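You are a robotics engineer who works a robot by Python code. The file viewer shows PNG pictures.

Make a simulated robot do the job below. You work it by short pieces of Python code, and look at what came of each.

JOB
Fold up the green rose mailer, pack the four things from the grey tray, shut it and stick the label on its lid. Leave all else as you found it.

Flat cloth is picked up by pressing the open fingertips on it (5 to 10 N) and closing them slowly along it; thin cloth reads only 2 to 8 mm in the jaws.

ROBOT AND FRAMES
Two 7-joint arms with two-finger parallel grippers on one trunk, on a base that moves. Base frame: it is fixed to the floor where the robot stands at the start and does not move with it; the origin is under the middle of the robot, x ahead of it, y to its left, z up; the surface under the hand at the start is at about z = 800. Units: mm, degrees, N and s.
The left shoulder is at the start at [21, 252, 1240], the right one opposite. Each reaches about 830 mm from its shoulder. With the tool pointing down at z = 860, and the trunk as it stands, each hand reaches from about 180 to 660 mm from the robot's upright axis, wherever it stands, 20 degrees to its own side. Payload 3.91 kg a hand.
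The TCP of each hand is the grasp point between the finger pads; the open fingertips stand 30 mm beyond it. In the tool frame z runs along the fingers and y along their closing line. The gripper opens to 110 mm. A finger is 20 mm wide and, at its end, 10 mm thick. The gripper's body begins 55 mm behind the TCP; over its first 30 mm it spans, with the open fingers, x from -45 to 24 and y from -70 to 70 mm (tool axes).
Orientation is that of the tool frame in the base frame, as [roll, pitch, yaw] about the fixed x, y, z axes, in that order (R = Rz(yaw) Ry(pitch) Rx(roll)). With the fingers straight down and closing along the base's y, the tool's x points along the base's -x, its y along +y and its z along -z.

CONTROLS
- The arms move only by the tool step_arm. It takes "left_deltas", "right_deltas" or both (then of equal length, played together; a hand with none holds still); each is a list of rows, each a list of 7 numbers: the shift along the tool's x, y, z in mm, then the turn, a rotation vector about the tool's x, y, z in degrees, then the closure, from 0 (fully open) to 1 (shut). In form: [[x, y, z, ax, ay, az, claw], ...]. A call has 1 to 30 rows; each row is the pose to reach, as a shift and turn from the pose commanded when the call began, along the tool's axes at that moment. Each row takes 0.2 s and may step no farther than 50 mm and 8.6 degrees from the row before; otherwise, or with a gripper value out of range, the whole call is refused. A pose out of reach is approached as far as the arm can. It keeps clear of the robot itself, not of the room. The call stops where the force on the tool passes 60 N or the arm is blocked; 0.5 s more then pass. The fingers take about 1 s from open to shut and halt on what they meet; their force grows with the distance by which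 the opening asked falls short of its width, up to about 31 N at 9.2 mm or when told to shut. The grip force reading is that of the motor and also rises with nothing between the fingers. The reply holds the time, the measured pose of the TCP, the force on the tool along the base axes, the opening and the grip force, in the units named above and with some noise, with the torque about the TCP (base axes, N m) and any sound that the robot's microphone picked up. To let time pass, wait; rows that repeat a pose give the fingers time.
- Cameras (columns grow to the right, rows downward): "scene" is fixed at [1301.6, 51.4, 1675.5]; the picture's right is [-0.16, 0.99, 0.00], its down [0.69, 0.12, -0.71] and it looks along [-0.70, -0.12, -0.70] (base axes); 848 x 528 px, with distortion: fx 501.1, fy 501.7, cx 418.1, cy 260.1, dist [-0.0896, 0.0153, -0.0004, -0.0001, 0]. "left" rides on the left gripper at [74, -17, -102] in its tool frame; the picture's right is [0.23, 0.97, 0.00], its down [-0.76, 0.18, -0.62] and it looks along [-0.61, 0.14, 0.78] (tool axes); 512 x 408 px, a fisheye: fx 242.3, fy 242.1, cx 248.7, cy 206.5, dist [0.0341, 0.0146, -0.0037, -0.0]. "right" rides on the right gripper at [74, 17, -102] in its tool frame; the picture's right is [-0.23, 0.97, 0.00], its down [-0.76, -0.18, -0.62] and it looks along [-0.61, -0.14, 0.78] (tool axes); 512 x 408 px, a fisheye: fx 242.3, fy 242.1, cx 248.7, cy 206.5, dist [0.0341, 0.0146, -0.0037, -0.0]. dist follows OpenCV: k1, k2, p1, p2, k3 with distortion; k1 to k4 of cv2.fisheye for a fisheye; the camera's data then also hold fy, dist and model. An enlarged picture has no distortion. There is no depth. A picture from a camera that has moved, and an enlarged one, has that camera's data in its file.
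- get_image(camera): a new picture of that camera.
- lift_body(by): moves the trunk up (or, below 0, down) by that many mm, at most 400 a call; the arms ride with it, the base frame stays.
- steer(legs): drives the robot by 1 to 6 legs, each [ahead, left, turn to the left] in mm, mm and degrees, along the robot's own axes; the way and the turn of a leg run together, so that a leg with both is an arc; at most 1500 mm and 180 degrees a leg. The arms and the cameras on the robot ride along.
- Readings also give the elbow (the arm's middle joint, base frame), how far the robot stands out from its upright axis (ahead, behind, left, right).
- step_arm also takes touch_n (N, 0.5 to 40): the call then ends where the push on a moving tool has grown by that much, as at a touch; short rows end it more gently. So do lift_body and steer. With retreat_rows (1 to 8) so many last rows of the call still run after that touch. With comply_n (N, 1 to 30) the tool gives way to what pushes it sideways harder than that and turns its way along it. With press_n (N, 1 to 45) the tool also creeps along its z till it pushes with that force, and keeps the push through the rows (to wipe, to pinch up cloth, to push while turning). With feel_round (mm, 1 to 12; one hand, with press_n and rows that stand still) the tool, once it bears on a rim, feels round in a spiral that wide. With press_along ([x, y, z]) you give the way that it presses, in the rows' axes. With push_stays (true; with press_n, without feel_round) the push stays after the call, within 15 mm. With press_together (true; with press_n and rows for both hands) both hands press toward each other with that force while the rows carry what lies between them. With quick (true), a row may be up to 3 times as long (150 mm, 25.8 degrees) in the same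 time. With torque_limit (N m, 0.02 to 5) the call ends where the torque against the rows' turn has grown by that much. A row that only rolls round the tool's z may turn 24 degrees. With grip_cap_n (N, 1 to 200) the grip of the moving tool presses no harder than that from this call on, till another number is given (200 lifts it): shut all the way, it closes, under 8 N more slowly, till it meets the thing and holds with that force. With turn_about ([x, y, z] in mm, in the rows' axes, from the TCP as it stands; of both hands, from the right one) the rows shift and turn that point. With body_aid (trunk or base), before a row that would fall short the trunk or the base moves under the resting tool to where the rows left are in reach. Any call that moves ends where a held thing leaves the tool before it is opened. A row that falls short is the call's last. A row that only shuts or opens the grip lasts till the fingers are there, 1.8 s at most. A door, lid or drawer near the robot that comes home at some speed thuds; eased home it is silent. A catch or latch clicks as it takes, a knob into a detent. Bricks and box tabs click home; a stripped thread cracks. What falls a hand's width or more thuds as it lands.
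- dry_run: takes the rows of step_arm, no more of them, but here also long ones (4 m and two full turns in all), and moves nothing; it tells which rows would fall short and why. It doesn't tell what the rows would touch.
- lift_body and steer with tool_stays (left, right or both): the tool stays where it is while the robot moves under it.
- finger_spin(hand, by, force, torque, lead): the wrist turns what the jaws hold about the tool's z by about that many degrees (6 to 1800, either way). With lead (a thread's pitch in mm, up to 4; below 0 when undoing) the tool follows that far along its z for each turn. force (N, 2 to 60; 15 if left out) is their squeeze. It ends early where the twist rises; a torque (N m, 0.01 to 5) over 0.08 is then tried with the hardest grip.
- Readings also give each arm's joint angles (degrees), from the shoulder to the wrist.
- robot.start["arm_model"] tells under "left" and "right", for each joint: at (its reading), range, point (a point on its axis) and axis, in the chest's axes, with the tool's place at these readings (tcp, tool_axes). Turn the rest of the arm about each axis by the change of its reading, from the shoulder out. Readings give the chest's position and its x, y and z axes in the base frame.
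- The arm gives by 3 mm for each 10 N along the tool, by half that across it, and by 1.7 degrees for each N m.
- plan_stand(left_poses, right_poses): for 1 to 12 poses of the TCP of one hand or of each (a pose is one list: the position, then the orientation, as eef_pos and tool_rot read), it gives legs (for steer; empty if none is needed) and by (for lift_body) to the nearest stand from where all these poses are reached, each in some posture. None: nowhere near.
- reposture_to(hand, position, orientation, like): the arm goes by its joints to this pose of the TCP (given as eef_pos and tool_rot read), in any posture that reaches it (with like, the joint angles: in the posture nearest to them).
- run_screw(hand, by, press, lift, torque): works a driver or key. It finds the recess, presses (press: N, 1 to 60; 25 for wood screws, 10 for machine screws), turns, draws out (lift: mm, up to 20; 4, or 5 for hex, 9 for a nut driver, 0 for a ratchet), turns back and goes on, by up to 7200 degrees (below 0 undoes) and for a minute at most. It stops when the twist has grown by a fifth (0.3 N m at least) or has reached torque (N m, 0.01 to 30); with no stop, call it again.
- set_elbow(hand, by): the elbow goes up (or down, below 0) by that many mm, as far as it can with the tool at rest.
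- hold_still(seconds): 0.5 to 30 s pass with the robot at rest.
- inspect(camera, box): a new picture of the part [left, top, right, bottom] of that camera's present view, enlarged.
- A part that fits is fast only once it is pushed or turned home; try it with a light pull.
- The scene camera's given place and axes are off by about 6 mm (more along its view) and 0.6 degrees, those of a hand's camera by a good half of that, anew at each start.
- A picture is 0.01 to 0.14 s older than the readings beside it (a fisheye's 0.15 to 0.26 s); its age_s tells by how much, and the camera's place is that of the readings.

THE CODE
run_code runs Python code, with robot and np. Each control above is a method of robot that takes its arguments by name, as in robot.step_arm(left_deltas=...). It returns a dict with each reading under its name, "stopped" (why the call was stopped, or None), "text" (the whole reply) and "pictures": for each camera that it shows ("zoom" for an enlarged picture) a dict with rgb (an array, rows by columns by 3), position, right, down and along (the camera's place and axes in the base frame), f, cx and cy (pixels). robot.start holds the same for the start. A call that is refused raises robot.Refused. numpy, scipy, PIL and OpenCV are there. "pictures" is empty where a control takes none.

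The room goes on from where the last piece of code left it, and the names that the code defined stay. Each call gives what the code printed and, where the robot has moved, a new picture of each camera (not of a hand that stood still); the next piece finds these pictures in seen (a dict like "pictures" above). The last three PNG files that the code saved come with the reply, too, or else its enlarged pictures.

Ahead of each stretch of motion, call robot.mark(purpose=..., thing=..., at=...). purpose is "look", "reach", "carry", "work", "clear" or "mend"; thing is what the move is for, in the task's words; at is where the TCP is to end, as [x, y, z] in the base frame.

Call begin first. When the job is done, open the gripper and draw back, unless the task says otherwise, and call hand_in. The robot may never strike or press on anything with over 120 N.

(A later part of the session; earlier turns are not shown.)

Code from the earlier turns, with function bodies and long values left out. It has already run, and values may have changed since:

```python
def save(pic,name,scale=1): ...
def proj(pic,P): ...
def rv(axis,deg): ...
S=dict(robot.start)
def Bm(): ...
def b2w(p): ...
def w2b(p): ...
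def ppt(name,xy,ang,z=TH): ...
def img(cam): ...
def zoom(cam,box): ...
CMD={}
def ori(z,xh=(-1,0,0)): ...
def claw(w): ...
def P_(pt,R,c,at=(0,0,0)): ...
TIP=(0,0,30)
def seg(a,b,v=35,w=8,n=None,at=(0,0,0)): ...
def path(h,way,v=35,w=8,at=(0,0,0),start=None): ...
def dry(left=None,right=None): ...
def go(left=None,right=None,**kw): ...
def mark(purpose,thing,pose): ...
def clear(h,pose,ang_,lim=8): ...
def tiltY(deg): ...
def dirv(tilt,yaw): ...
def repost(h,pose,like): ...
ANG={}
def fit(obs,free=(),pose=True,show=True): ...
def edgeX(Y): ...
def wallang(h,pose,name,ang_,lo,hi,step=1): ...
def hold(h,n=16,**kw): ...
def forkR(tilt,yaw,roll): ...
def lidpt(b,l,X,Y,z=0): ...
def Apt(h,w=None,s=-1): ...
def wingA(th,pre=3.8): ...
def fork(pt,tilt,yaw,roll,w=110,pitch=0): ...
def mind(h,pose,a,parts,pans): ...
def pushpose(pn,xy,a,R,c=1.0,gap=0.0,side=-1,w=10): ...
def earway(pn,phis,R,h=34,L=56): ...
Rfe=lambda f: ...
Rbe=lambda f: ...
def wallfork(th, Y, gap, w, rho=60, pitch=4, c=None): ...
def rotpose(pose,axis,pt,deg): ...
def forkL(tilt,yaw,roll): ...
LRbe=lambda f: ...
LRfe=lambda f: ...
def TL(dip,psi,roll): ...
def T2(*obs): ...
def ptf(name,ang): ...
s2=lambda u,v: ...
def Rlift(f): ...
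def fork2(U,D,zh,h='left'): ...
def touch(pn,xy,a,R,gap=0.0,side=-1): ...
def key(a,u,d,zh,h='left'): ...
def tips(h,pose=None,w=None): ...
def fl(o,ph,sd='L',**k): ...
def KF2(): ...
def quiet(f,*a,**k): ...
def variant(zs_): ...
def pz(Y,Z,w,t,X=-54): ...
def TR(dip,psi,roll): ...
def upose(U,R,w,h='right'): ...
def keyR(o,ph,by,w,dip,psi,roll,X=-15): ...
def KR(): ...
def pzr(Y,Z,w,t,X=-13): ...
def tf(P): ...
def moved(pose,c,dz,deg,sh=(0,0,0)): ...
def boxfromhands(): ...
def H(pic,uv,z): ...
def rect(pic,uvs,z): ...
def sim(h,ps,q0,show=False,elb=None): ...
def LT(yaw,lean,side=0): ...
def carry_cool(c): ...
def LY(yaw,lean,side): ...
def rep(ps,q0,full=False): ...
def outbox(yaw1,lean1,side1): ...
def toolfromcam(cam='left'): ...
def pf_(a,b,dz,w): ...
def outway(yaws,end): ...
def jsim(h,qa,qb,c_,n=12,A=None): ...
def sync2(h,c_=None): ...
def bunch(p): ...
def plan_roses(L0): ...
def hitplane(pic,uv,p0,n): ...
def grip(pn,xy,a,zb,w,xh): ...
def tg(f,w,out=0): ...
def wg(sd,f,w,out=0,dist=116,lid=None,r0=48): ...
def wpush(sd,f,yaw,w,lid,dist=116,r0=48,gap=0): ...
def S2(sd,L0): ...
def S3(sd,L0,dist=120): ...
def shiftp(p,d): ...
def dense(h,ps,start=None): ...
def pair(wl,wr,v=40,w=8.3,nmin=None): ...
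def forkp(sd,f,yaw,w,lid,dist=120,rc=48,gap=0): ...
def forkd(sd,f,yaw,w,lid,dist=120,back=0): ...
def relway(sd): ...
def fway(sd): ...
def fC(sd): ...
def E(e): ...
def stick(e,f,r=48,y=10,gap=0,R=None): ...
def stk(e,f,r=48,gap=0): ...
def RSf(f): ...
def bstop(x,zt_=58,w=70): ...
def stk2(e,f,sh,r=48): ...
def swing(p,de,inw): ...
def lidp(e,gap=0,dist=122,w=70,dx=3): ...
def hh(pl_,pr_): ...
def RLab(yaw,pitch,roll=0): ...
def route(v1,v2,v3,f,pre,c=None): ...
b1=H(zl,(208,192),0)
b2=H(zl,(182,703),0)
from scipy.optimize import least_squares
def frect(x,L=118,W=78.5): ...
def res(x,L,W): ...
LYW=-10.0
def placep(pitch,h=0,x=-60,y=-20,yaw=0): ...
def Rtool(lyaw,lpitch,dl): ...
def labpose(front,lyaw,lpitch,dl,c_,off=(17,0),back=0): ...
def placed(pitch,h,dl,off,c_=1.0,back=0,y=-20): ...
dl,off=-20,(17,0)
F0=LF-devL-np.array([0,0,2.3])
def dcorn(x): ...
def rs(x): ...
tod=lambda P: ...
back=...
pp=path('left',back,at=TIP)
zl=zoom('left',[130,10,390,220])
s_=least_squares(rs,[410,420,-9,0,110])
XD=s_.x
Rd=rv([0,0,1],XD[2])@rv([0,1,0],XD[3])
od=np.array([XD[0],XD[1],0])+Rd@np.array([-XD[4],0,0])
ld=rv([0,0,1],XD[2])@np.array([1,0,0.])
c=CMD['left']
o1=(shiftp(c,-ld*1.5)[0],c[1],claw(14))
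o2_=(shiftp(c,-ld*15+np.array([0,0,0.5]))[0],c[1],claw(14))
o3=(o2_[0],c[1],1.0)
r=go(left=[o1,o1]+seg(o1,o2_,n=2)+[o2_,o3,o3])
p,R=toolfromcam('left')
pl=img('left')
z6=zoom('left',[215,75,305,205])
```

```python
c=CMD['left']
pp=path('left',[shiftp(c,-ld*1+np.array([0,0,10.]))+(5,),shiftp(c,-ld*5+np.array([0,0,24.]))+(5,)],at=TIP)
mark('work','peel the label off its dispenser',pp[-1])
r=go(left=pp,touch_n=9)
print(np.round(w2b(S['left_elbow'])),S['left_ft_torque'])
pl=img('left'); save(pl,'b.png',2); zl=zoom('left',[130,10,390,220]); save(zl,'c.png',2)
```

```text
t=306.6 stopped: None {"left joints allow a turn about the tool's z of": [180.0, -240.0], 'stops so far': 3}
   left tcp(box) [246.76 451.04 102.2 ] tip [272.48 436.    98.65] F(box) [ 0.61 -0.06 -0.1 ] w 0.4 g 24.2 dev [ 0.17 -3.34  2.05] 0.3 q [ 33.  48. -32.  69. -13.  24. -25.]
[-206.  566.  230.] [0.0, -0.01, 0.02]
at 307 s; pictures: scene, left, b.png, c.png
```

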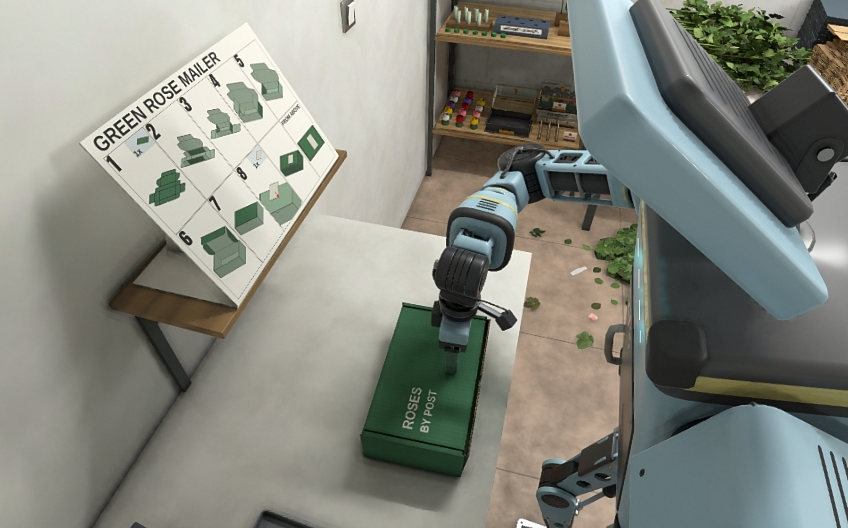

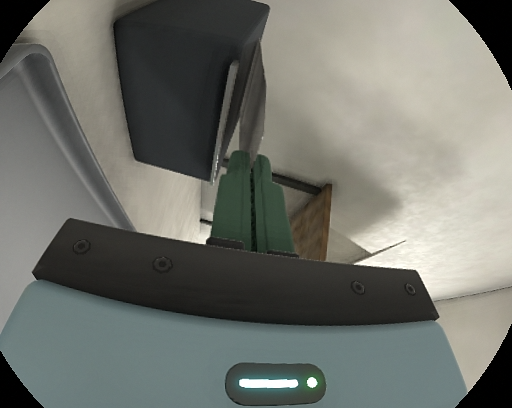

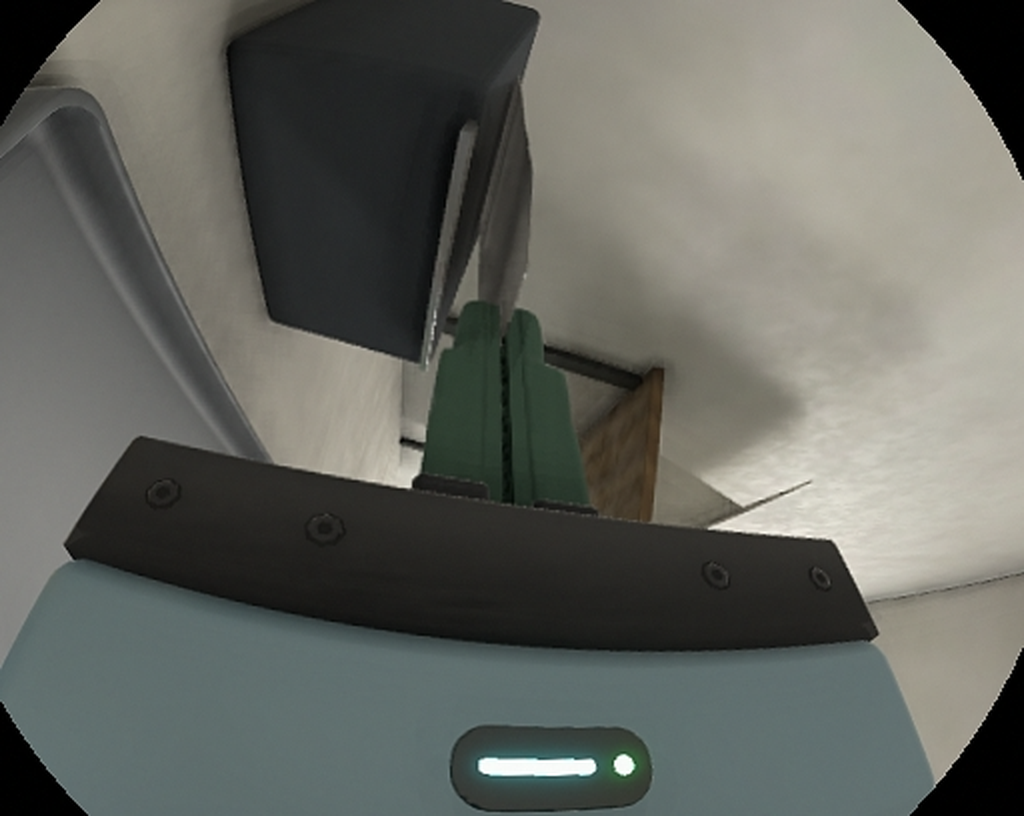

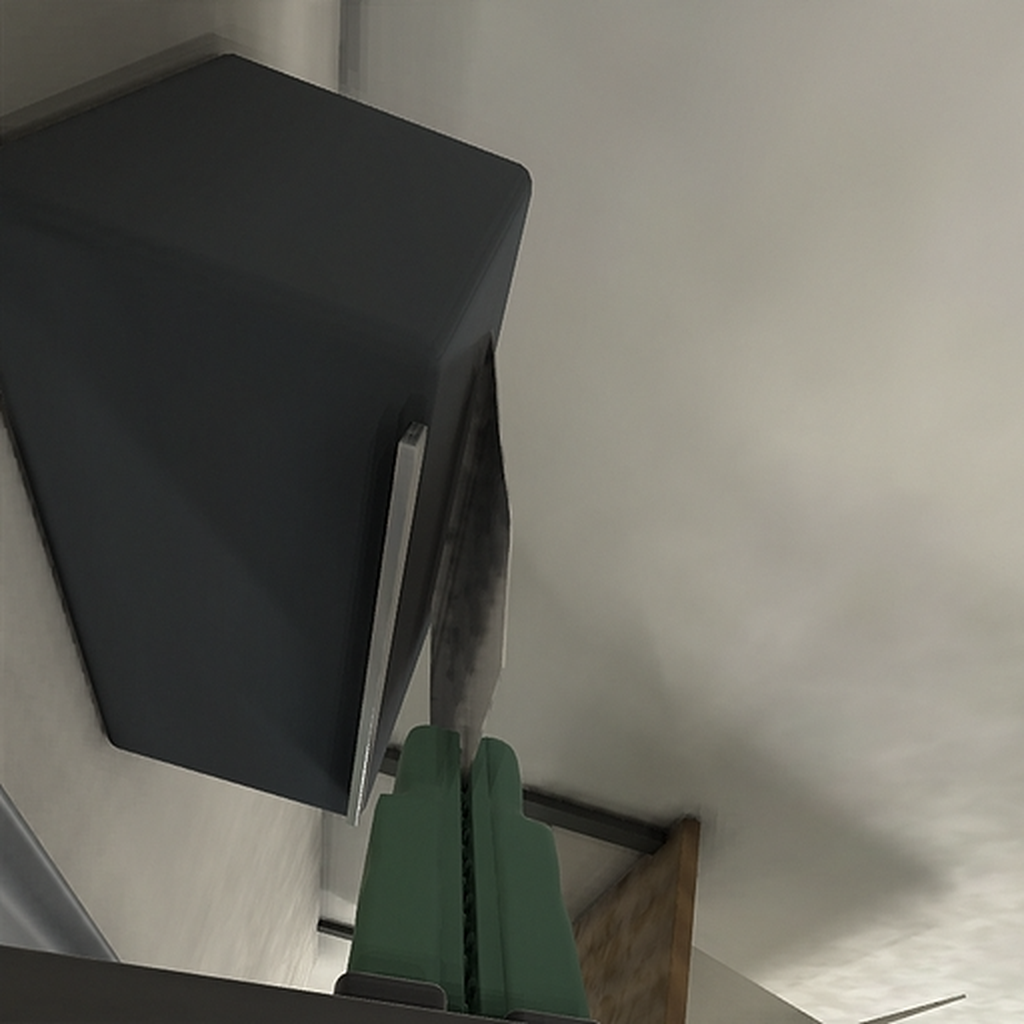

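```python
c=CMD['left']
up=path('left',[shiftp(c,-ld*14+np.array([0,-3,22.]))+(5,),shiftp(c,-ld*32+np.array([0,-12,44.]))+(5,)],at=TIP)
hov=labpose((-58,-20,185),0,8,dl,1.0,off)
way=[labpose((190,370,170),-10,8,dl,1.0,off),labpose((100,200,190),-8,8,dl,1.0,off),labpose((-5,50,190),-3,8,dl,1.0,off),hov]
pL=path('left',way,v=38,at=TIP,start=up[-1])
o=sim('left',up+pL,S['left_joint angles']); print('elbow',max(e[1] for q,e in o),'q4',max(q[3] for q,e in o),np.round(o[-1][0]),np.round(o[-1][1]))
rc=CMD['right']; RW=ori((0,0.08,-1),(-1,0,0))
rw=P_((95,-120,175),RW,claw(40),TIP)
pR=path('right',[shiftp(rc,(0,0,14))+(7,),P_((10,-85,140),Bm().T@rc[1],claw(55),TIP),rw],v=34,at=TIP)
pR=pR+[rw]*(len(pL)-len(pR))
print(len(pL),[round(hh(a,b)) for a,b in zip(pL,pR)],clear('right',rw,ANG,30))
d=dry(left=[up[-1]]+pL,right=[rc]+pR)
if 'every row' in d['text'] and max(e[1] for q,e in o)<603:
    mark('carry','label, to the mailer lid',hov)
    r=go(left=up,touch_n=8)
    if not r['stopped'] and abs(np.array(S['left_contact_force'])).max()<3:
        r=go(left=pL,right=pR)
    z2=zoom('scene',[350,270,540,490]); save(z2,'a.png',2)
    pl=img('left'); save(pl,'b.png',2); pr=img('right'); save(pr,'c.png',2)
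```

```text
elbow 603.57848845459 q4 130.61855758928522 [  1.   0. -61. 120. -67. -51. -37.] [-382.  314.  112.]
17 [426, 401, 384, 361, 340, 324, 303, 287, 258, 230, 202, 175, 152, 136, 130, 131, 129] []
DRY: every row is in reach
at 307 s; pictures: scene
```

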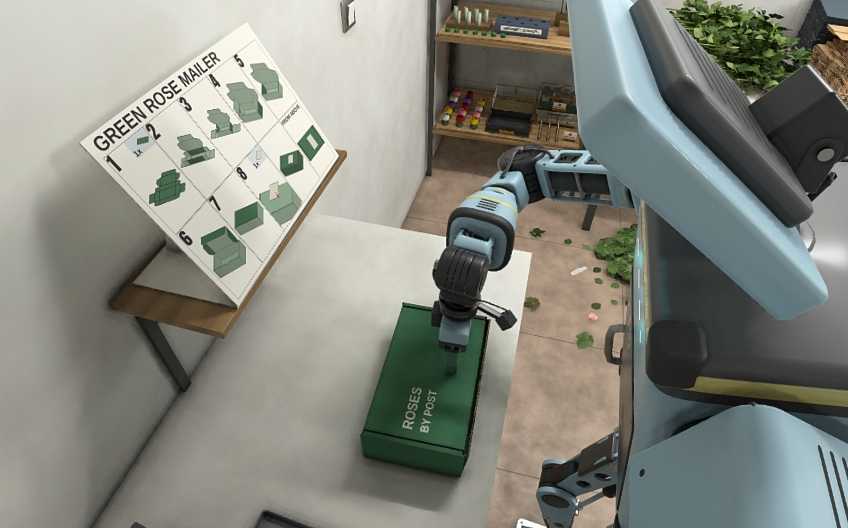

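```python
up=path('left',[shiftp(c,-ld*8+np.array([0,-4,22.]))+(5,),shiftp(c,-ld*14+np.array([0,-16,42.]))+(5,)],at=TIP)
way=[labpose((205,340,170),-8,8,dl,1.0,off),labpose((115,190,188),-5,8,dl,1.0,off),labpose((0,50,190),-2,8,dl,1.0,off),hov]
pL=path('left',way,v=38,at=TIP,start=up[-1])
o=sim('left',up+pL,S['left_joint angles']); em=max(e[1] for q,e in o); print('elbow',em,'q4',max(q[3] for q,e in o),np.round(o[-1][0]),np.round(o[-1][1]))
pR=path('right',[shiftp(rc,(0,0,14))+(7,),P_((10,-85,140),Bm().T@rc[1],claw(55),TIP),rw],v=34,at=TIP)
pR=pR+[rw]*(len(pL)-len(pR))
d=dry(left=[up[-1]]+pL,right=[rc]+pR)
if 'every row' in d['text'] and em<600:
    mark('carry','label, to the mailer lid',hov)
    r=go(left=up,touch_n=8)
    if not r['stopped'] and abs(np.array(S['left_contact_force'])).max()<3:
        r=go(left=pL,right=pR)
    z2=zoom('scene',[350,270,540,490]); save(z2,'a.png',2)
    pl=img('left'); save(pl,'b.png',2); pr=img('right'); save(pr,'c.png',2)
```

```text
elbow 589.2999126132905 q4 128.885600513117 [  4.   1. -64. 120. -66. -54. -35.] [-367.  320.  110.]
DRY: every row is in reach
t=309.1 stopped: None {"left joints allow a turn about the tool's z of": [190.0, -250.0], 'stops so far': 3}
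   left tcp(box) [233.24 440.32 141.2 ] tip [258.96 425.28 137.65] F(box) [ 0.05 -0.7   0.6 ] w 0.4 g 25.0 dev [ 0.43 -0.51 -0.95] 0.3 q [ 30.  54. -32.  81. -12.  17. -22.]
t=313.6 stopped: None {"left joints allow a turn about the tool's z of": [190.0, 0.0], "right joints allow a turn about the tool's z of": [120.0, -220.0], 'stops so far': 3}
   left tcp(box) [-73.03 -10.42 186.2 ] tip [-45.15 -20.73 182.13] F(box) [-0.33  0.48 -0.6 ] w 0.4 g 24.6 dev [-3.94 -0.68 -0.36] 0.3 q [ 25.   8. -81. 120. -60. -76. -24.]
   right tcp(box) [  91.65 -122.58  209.3 ] tip [  91.69 -120.17  179.4 ] F(box) [-0.15 -0.71 -0.4 ] w 40.5 g 0.0 dev [-3.35 -0.18  4.4 ] 0.2 q [ 85.  38. -74.  98.  80. -94.  54.]
at 314 s; pictures: scene, right, left, a.png, b.png, c.png
```

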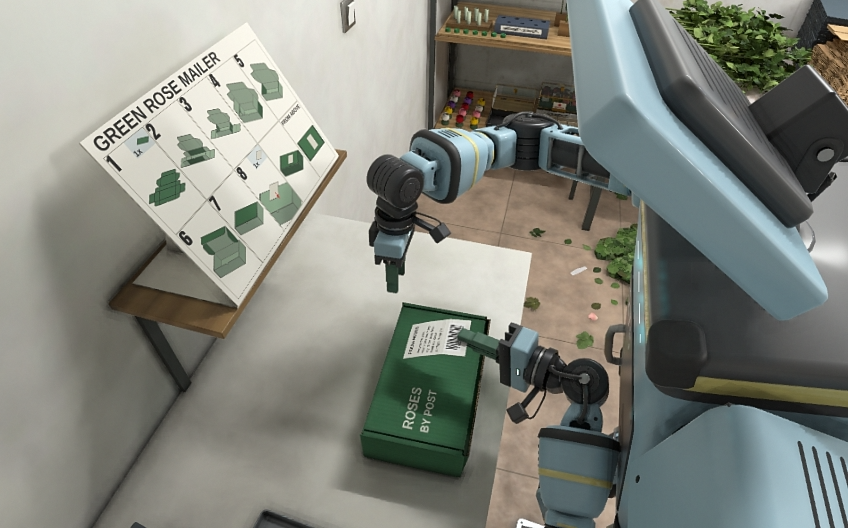

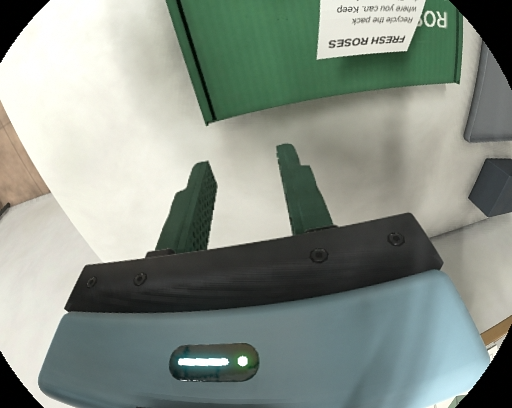

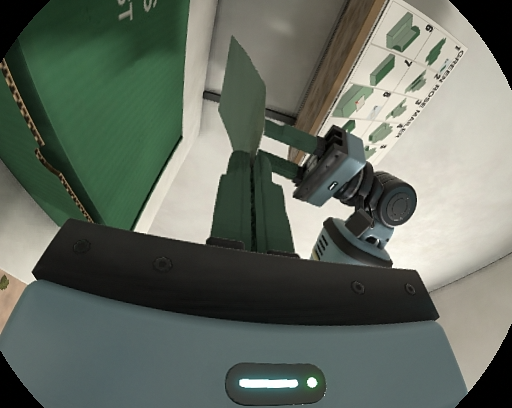

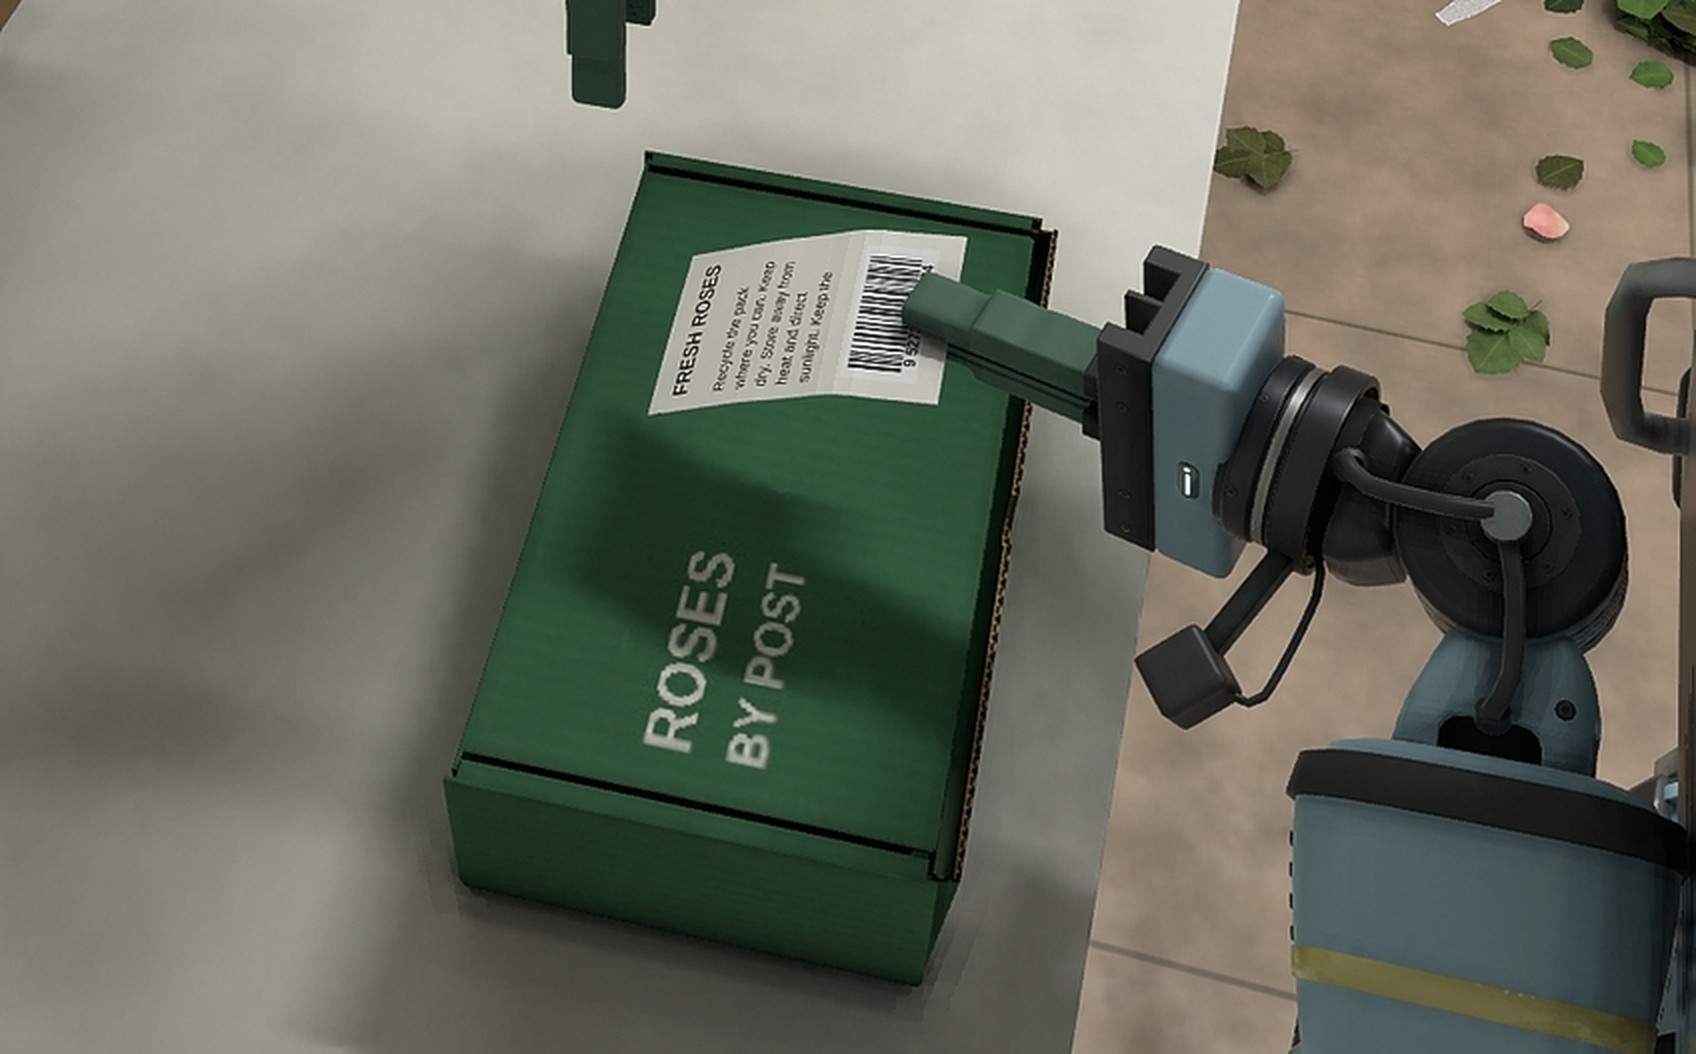

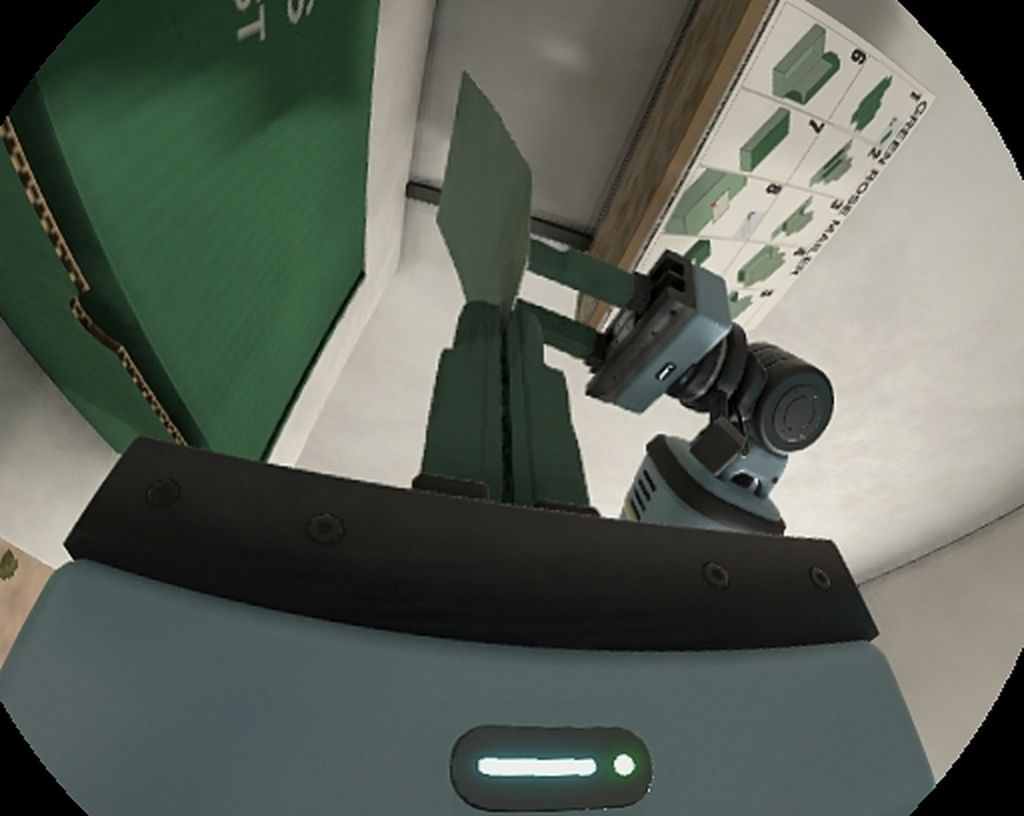

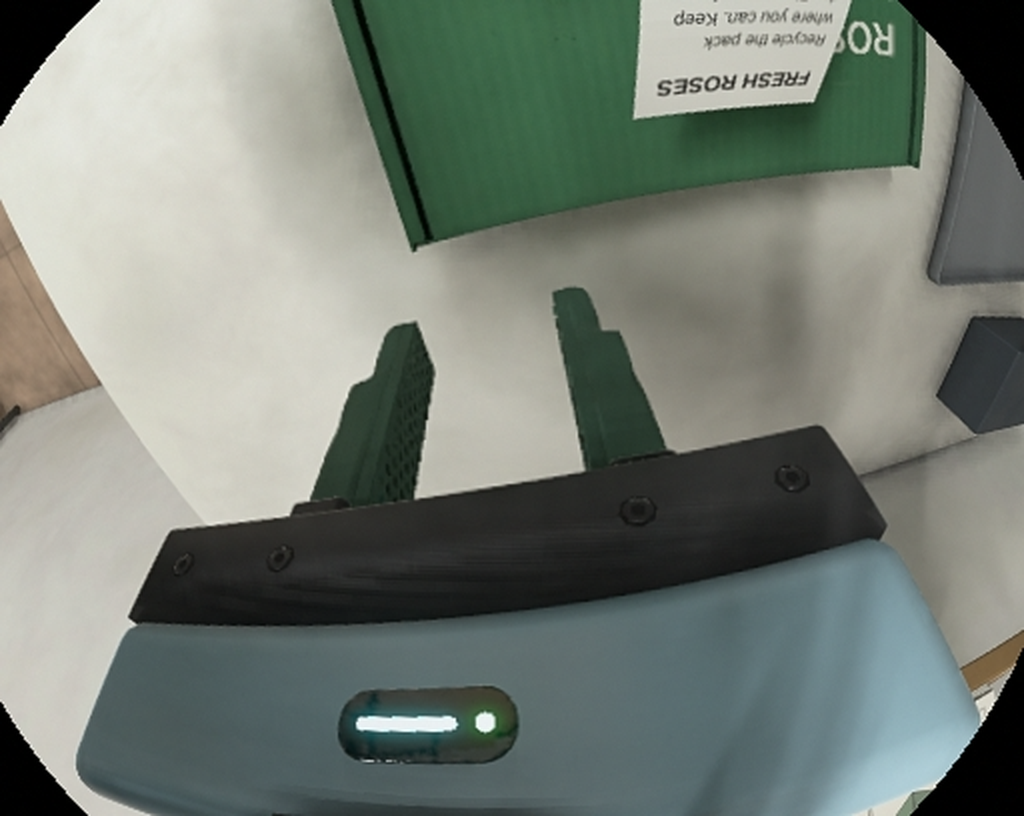

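```python
FL=T2((z2,s2(648,415)),(pr,s2(815,102)),(pl,s2(465,70))); FR=T2((z2,s2(693,256)),(pr,s2(634,119)),(pl,s2(437,217)))
print(FL,FR,np.linalg.norm(FL[0]-FR[0]))
p,R=toolfromcam('left'); p0=w2b(p+R@np.array([0,1.5,30])); n0=Bm().T@R[:,1]
N=[hitplane(z2,s2(*u),p0,n0) for u in ((938,405),(967,237),(833,394),(862,230))]; print(np.round(N,1),p0)
print(T2((z2,s2(938,405)),(pl,s2(527,275))),T2((z2,s2(833,394)),(pl,s2(532,178))))
obs=[(z2,'front',(-171,144.5),s2(955,880),1.5),(z2,'front',(-171,-144.5),s2(1054,231),1.5),(z2,'oL',(-87.7,146.5),s2(919,986),0),(z2,'oL',(87.7,233),s2(444,777),0),(z2,'oR',(87.7,-233),s2(646,151),0),(z2,'oR',(-87.7,-233),s2(1042,219),0),
(z2,'lid',(342,137.5),s2(933,852),0),(z2,'lid',(342,-137.5),s2(1035,238),0),(z2,'lid',(173.2,137.5),s2(463,752),0),(pr,'oR',(87.7,-233),s2(414,251),0),(pr,'oL',(87.7,233),s2(919,166),0)]
fit(obs,free=('lid','front','back')); print('lid elev',180-ANG['back']-ANG['lid'],ppt('lid',(343.7,0),ANG,0),ppt('lid',(173.9,0),ANG,0))
```

```text
(array([ 42.99,  21.52, 142.56]), array([1.55, 1.33, 1.21])) (array([ 44.04, -54.53, 142.11]), array([1.9 , 1.83, 2.51])) 76.05722311417016
[[-62.8  21.9 185.4]
 [-62.  -55.2 185.2]
 [-25.2  21.6 179.9]
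 [-22.2 -54.6 179.4]] [-44.28 -21.48 182.63]
(array([-62.73,  22.04, 185.37]), array([0.08, 0.08])) (array([-24.88,  22.57, 179.99]), array([0.78, 0.78]))
shift [-0.28 -0.39] dyaw -0.06 {'lid': np.float64(89.1), 'front': np.float64(86.7), 'back': np.float64(92.1)} res mm [0.55 0.25 1.17 0.66 1.19 1.41 0.56 0.53 2.12 0.63 4.41]
lid elev -1.1725831790587478 [-85.56   0.    88.9 ] [84.2   0.   92.37]
at 314 s; pictures: none, as the robot has not moved
```

```python
c=CMD['left']
near=np.array([-62.4+0.3,-16.7+0.4,185.3]); far=np.array([43.8,-16.2,142.3])
dA=np.array([57.5-far[0],-20-near[1],94.5-far[2]])
A_=shiftp(c,dA)
nearA=near+dA
Bq=rotpose(shiftp(c,np.array([-55.0,-20,111.5])-near),[0,1,0],np.array([-55.0,-20,111.5]),2.0)
wd=(Bq[0]-Bq[1][:,2]*30+np.array([0,0,5.]),Bq[1],claw(10))
pL=path('left',[shiftp(A_,(-2,0,14))+(18,),A_+(7,),Bq+(6,)],at=TIP)
print(np.round(w2b(Bq[0]+30*Bq[1][:,2]),1),clear('left',Bq,ANG,20),clear('left',wd,ANG,20))
RP=ori((0,0,-1),(-1,0,0))
def rp(x,z_,w=36): return P_((x,-20,z_),RP,claw(w),TIP)
pR=[CMD['right']]*3+path('right',[P_((62,-55,160),RP,claw(36),TIP),rp(40,125)],v=22,at=TIP)
pR=pR+[pR[-1]]*max(0,len(pL)-len(pR)); print(len(pL),len(pR),[round(hh(a,b)) for a,b in zip(pL,pR)],round(hh(Bq,rp(39,91))))
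d=dry(left=pL+[wd],right=pR+[rp(39,91)])
if 'every row' in d['text']:
    mark('carry','label, onto the mailer lid',Bq)
    r=go(left=pL,right=pR)
    z2=zoom('scene',[350,270,540,490]); save(z2,'a.png',2)
    pl=img('left'); save(pl,'b.png',2); pr=img('right'); save(pr,'c.png',2)
```

```text
[-33.9 -23.3 108.1] ['f+-lid 17', 'f--front 16', 'f--lid 7', 'f--tuck 16', 'body-front 15'] ['f--front 16', 'f--lid 13', 'f--tuck 16']
10 10 [136, 131, 131, 117, 103, 92, 82, 74, 66, 60] 41
DRY: every row is in reach
t=316.2 stopped: None {"left joints allow a turn about the tool's z of": [220.0, -40.0], "right joints allow a turn about the tool's z of": [110.0, -240.0], 'stops so far': 3}
   left tcp(box) [-61.65 -13.96 114.7 ] tip [-33.91 -24.21 109.66] F(box) [-0.52 -1.14 -0.1 ] w 0.4 g 24.0 dev [-0.01 -0.85  1.71] 0.4 q [ 24.  10. -81. 109. -62. -70. -12.]
   right tcp(box) [ 40.83 -20.7  153.7 ] tip [ 40.88 -20.86 123.7 ] F(box) [ 0.03 -0.4   0.  ] w 36.5 g 0.0 dev [ 0.83 -0.7  -1.3 ] 0.4 q [ 82.  25. -82. 103.  72. -94.  72.]
at 316 s; pictures: scene, right, left, a.png, b.png, c.png
```

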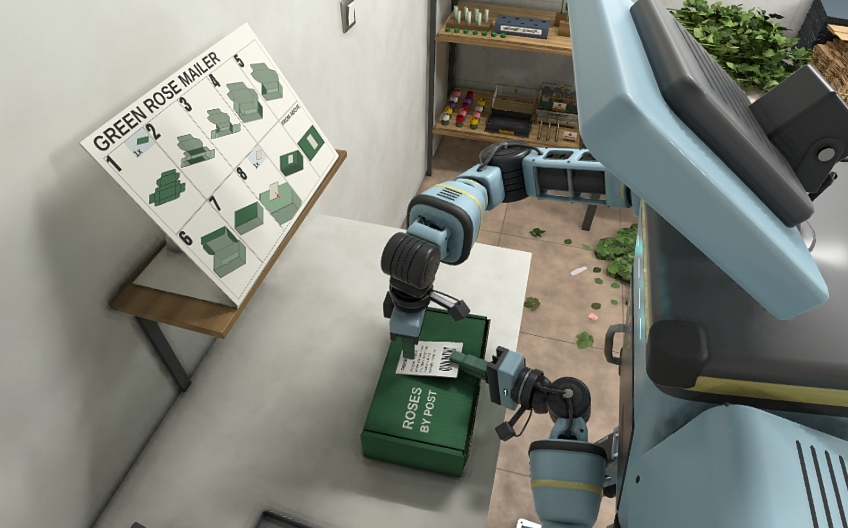

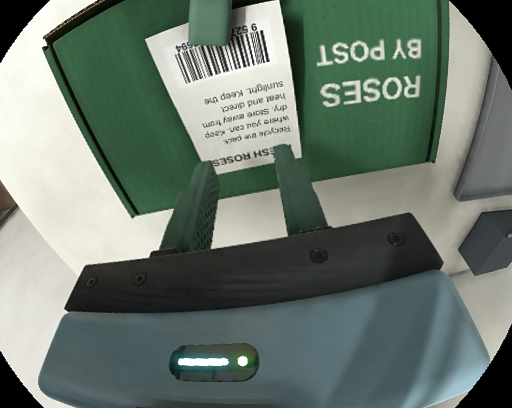

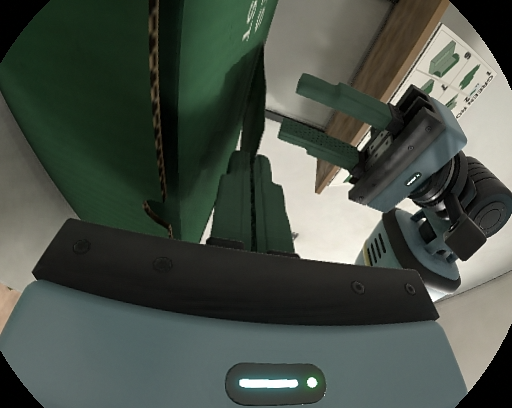

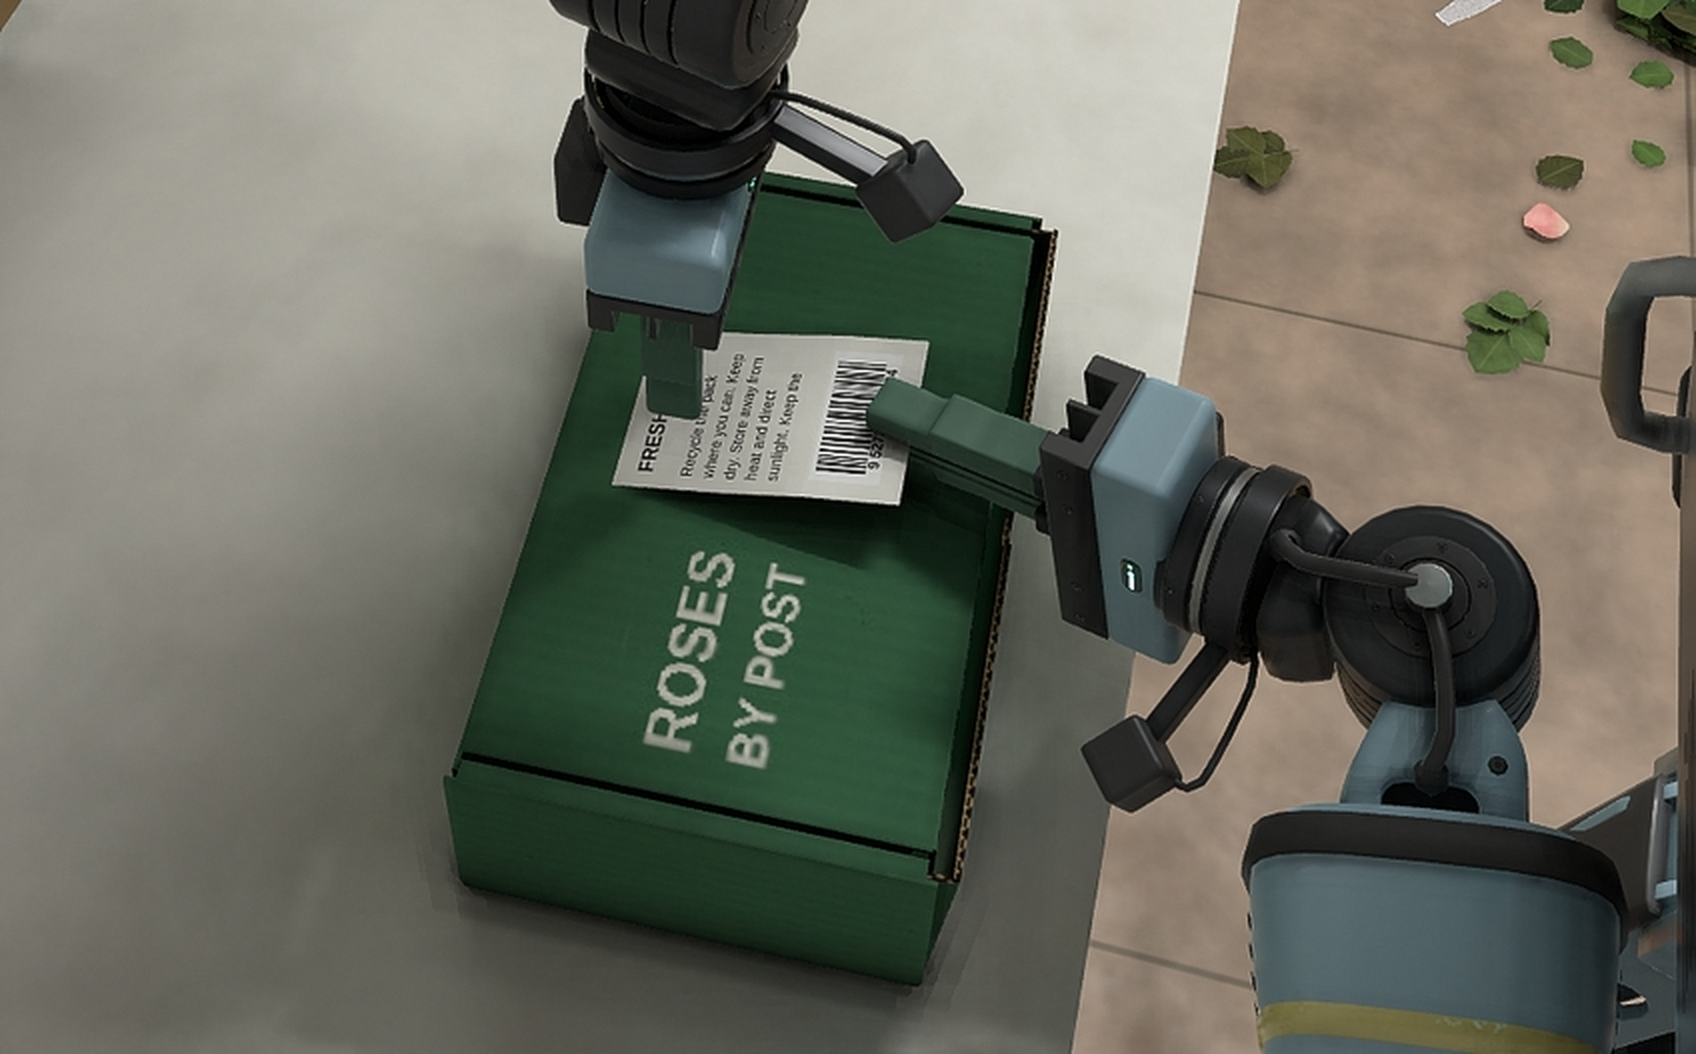

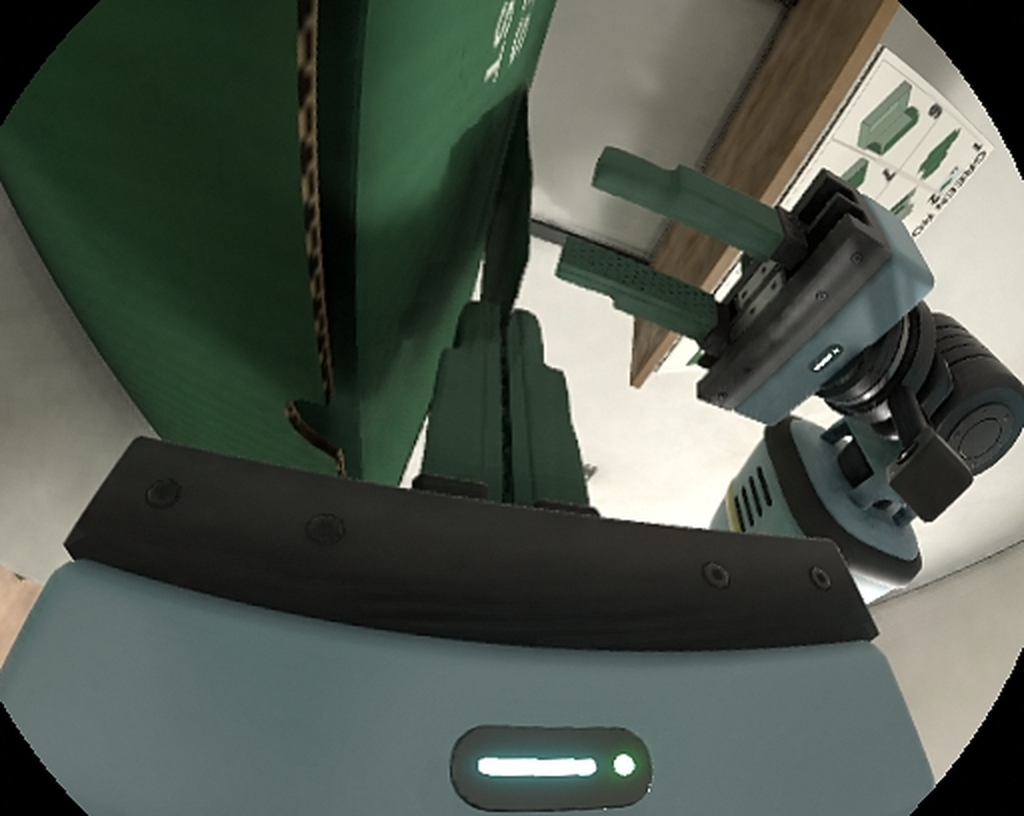

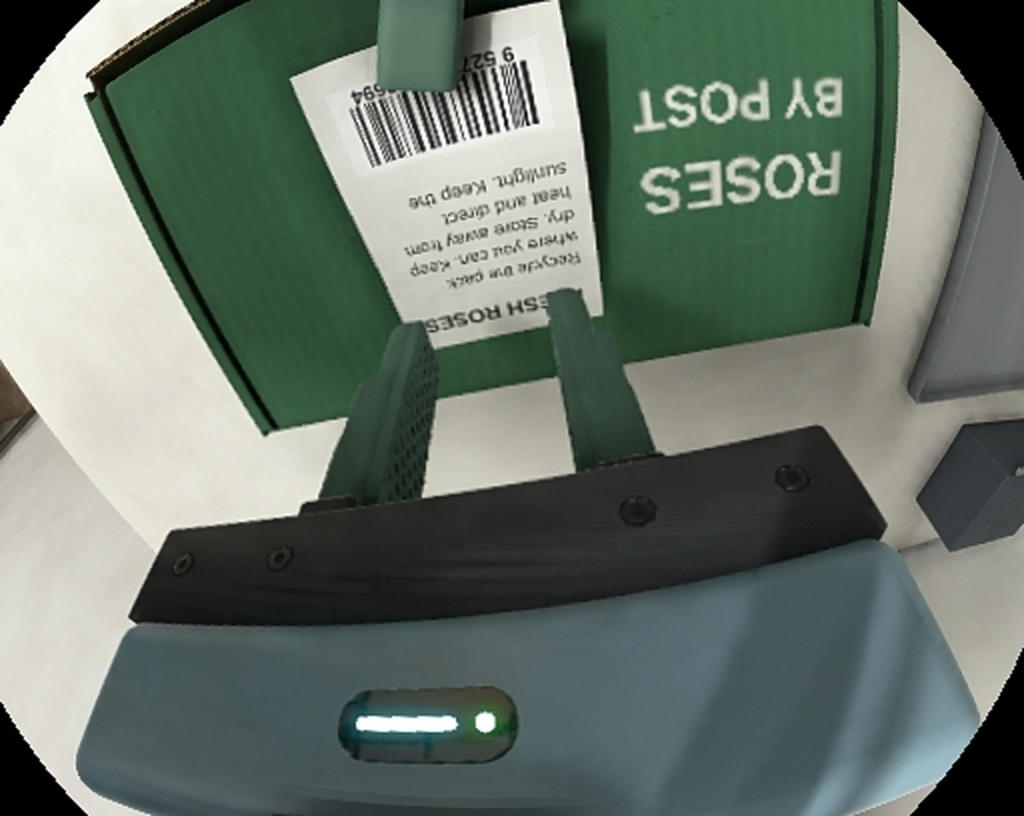

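```python
print('far-left',H(z2,(612,486),92),H(pr,(603,316),92))
mark('work','press the label onto the mailer lid',rp(42,91))
r=go(right=path('right',[rp(42,100)+(13,)],at=TIP))
r=go(right=path('right',[rp(42,87)+(2.5,)],at=TIP),touch_n=6)
Fz=(np.array(S['right_contact_force'])@Bm())[2]; print(Fz,r['text'].split('\n')[0])
c=CMD['left']
op=(c[0]+np.array([0,0,4.]),c[1],claw(10)); wd=(op[0]-c[1][:,2]*32+np.array([0,0,1.]),c[1],claw(12))
Rc=Bm().T@c[1]
w2=P_((-62,45,150),Rc,claw(25),TIP); rest=P_((35,235,195),rv([0,0,1],-8)@Rc,claw(40),TIP)
pL=path('left',[op,op,wd+(11,),w2+(25,),rest],v=38,at=TIP)
o=sim('left',pL,S['left_joint angles']); em=max(e[1] for q,e in o); print('elbow',em,'q4',max(q[3] for q,e in o),[round(hh(a,CMD['right'])) for a in pL],[clear('left',p,ANG,8) for p in pL])
d=dry(left=pL)
z2=zoom('scene',[350,270,540,490]); save(z2,'a.png',2); pl=img('left'); save(pl,'b.png',2)
```

```text
far-left [59.53 22.25 92.  ] [60.75 18.2  92.  ]
t=317.0 stopped: None {"right joints allow a turn about the tool's z of": [110.0, -240.0], 'stops so far': 3}
   right tcp(box) [ 42.69 -19.97 129.8 ] tip [ 42.74 -20.13  99.8 ] F(box) [-0.52  0.27  0.3 ] w 36.5 g 0.1 dev [ 0.69  0.03 -0.2 ] 0.4 q [ 79.  25. -83. 101.  69. -92.  71.]
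t=318.6 stopped: None {"right joints allow a turn about the tool's z of": [120.0, -240.0], 'stops so far': 3}
   right tcp(box) [ 41.75 -19.44 118.4 ] tip [ 41.75 -19.59  88.4 ] F(box) [ 0.56 -0.86  0.8 ] w 36.3 g 0.0 dev [-0.25  0.56  1.4 ] 0.4 q [ 78.  24. -83. 100.  68. -91.  70.]
0.8 clock: 318.6
elbow 624.887016532929 q4 141.0246658836539 [39, 39, 48, 57, 67, 57, 47, 42, 59, 71, 90, 117, 148, 179] [['f--lid 6'], ['f--lid 6'], [], [], [], [], [], [], [], [], [], [], [], []]
DRY: left hand would fall short: row 8 (row 8: the arm would meet the robot's body; short by 7.0 mm and 0.0 degrees; another posture of the arm reaches the last pose; with body_aid the robot looks for a place from which the rows are in reach)
at 319 s; pictures: scene, right, a.png, b.png
```

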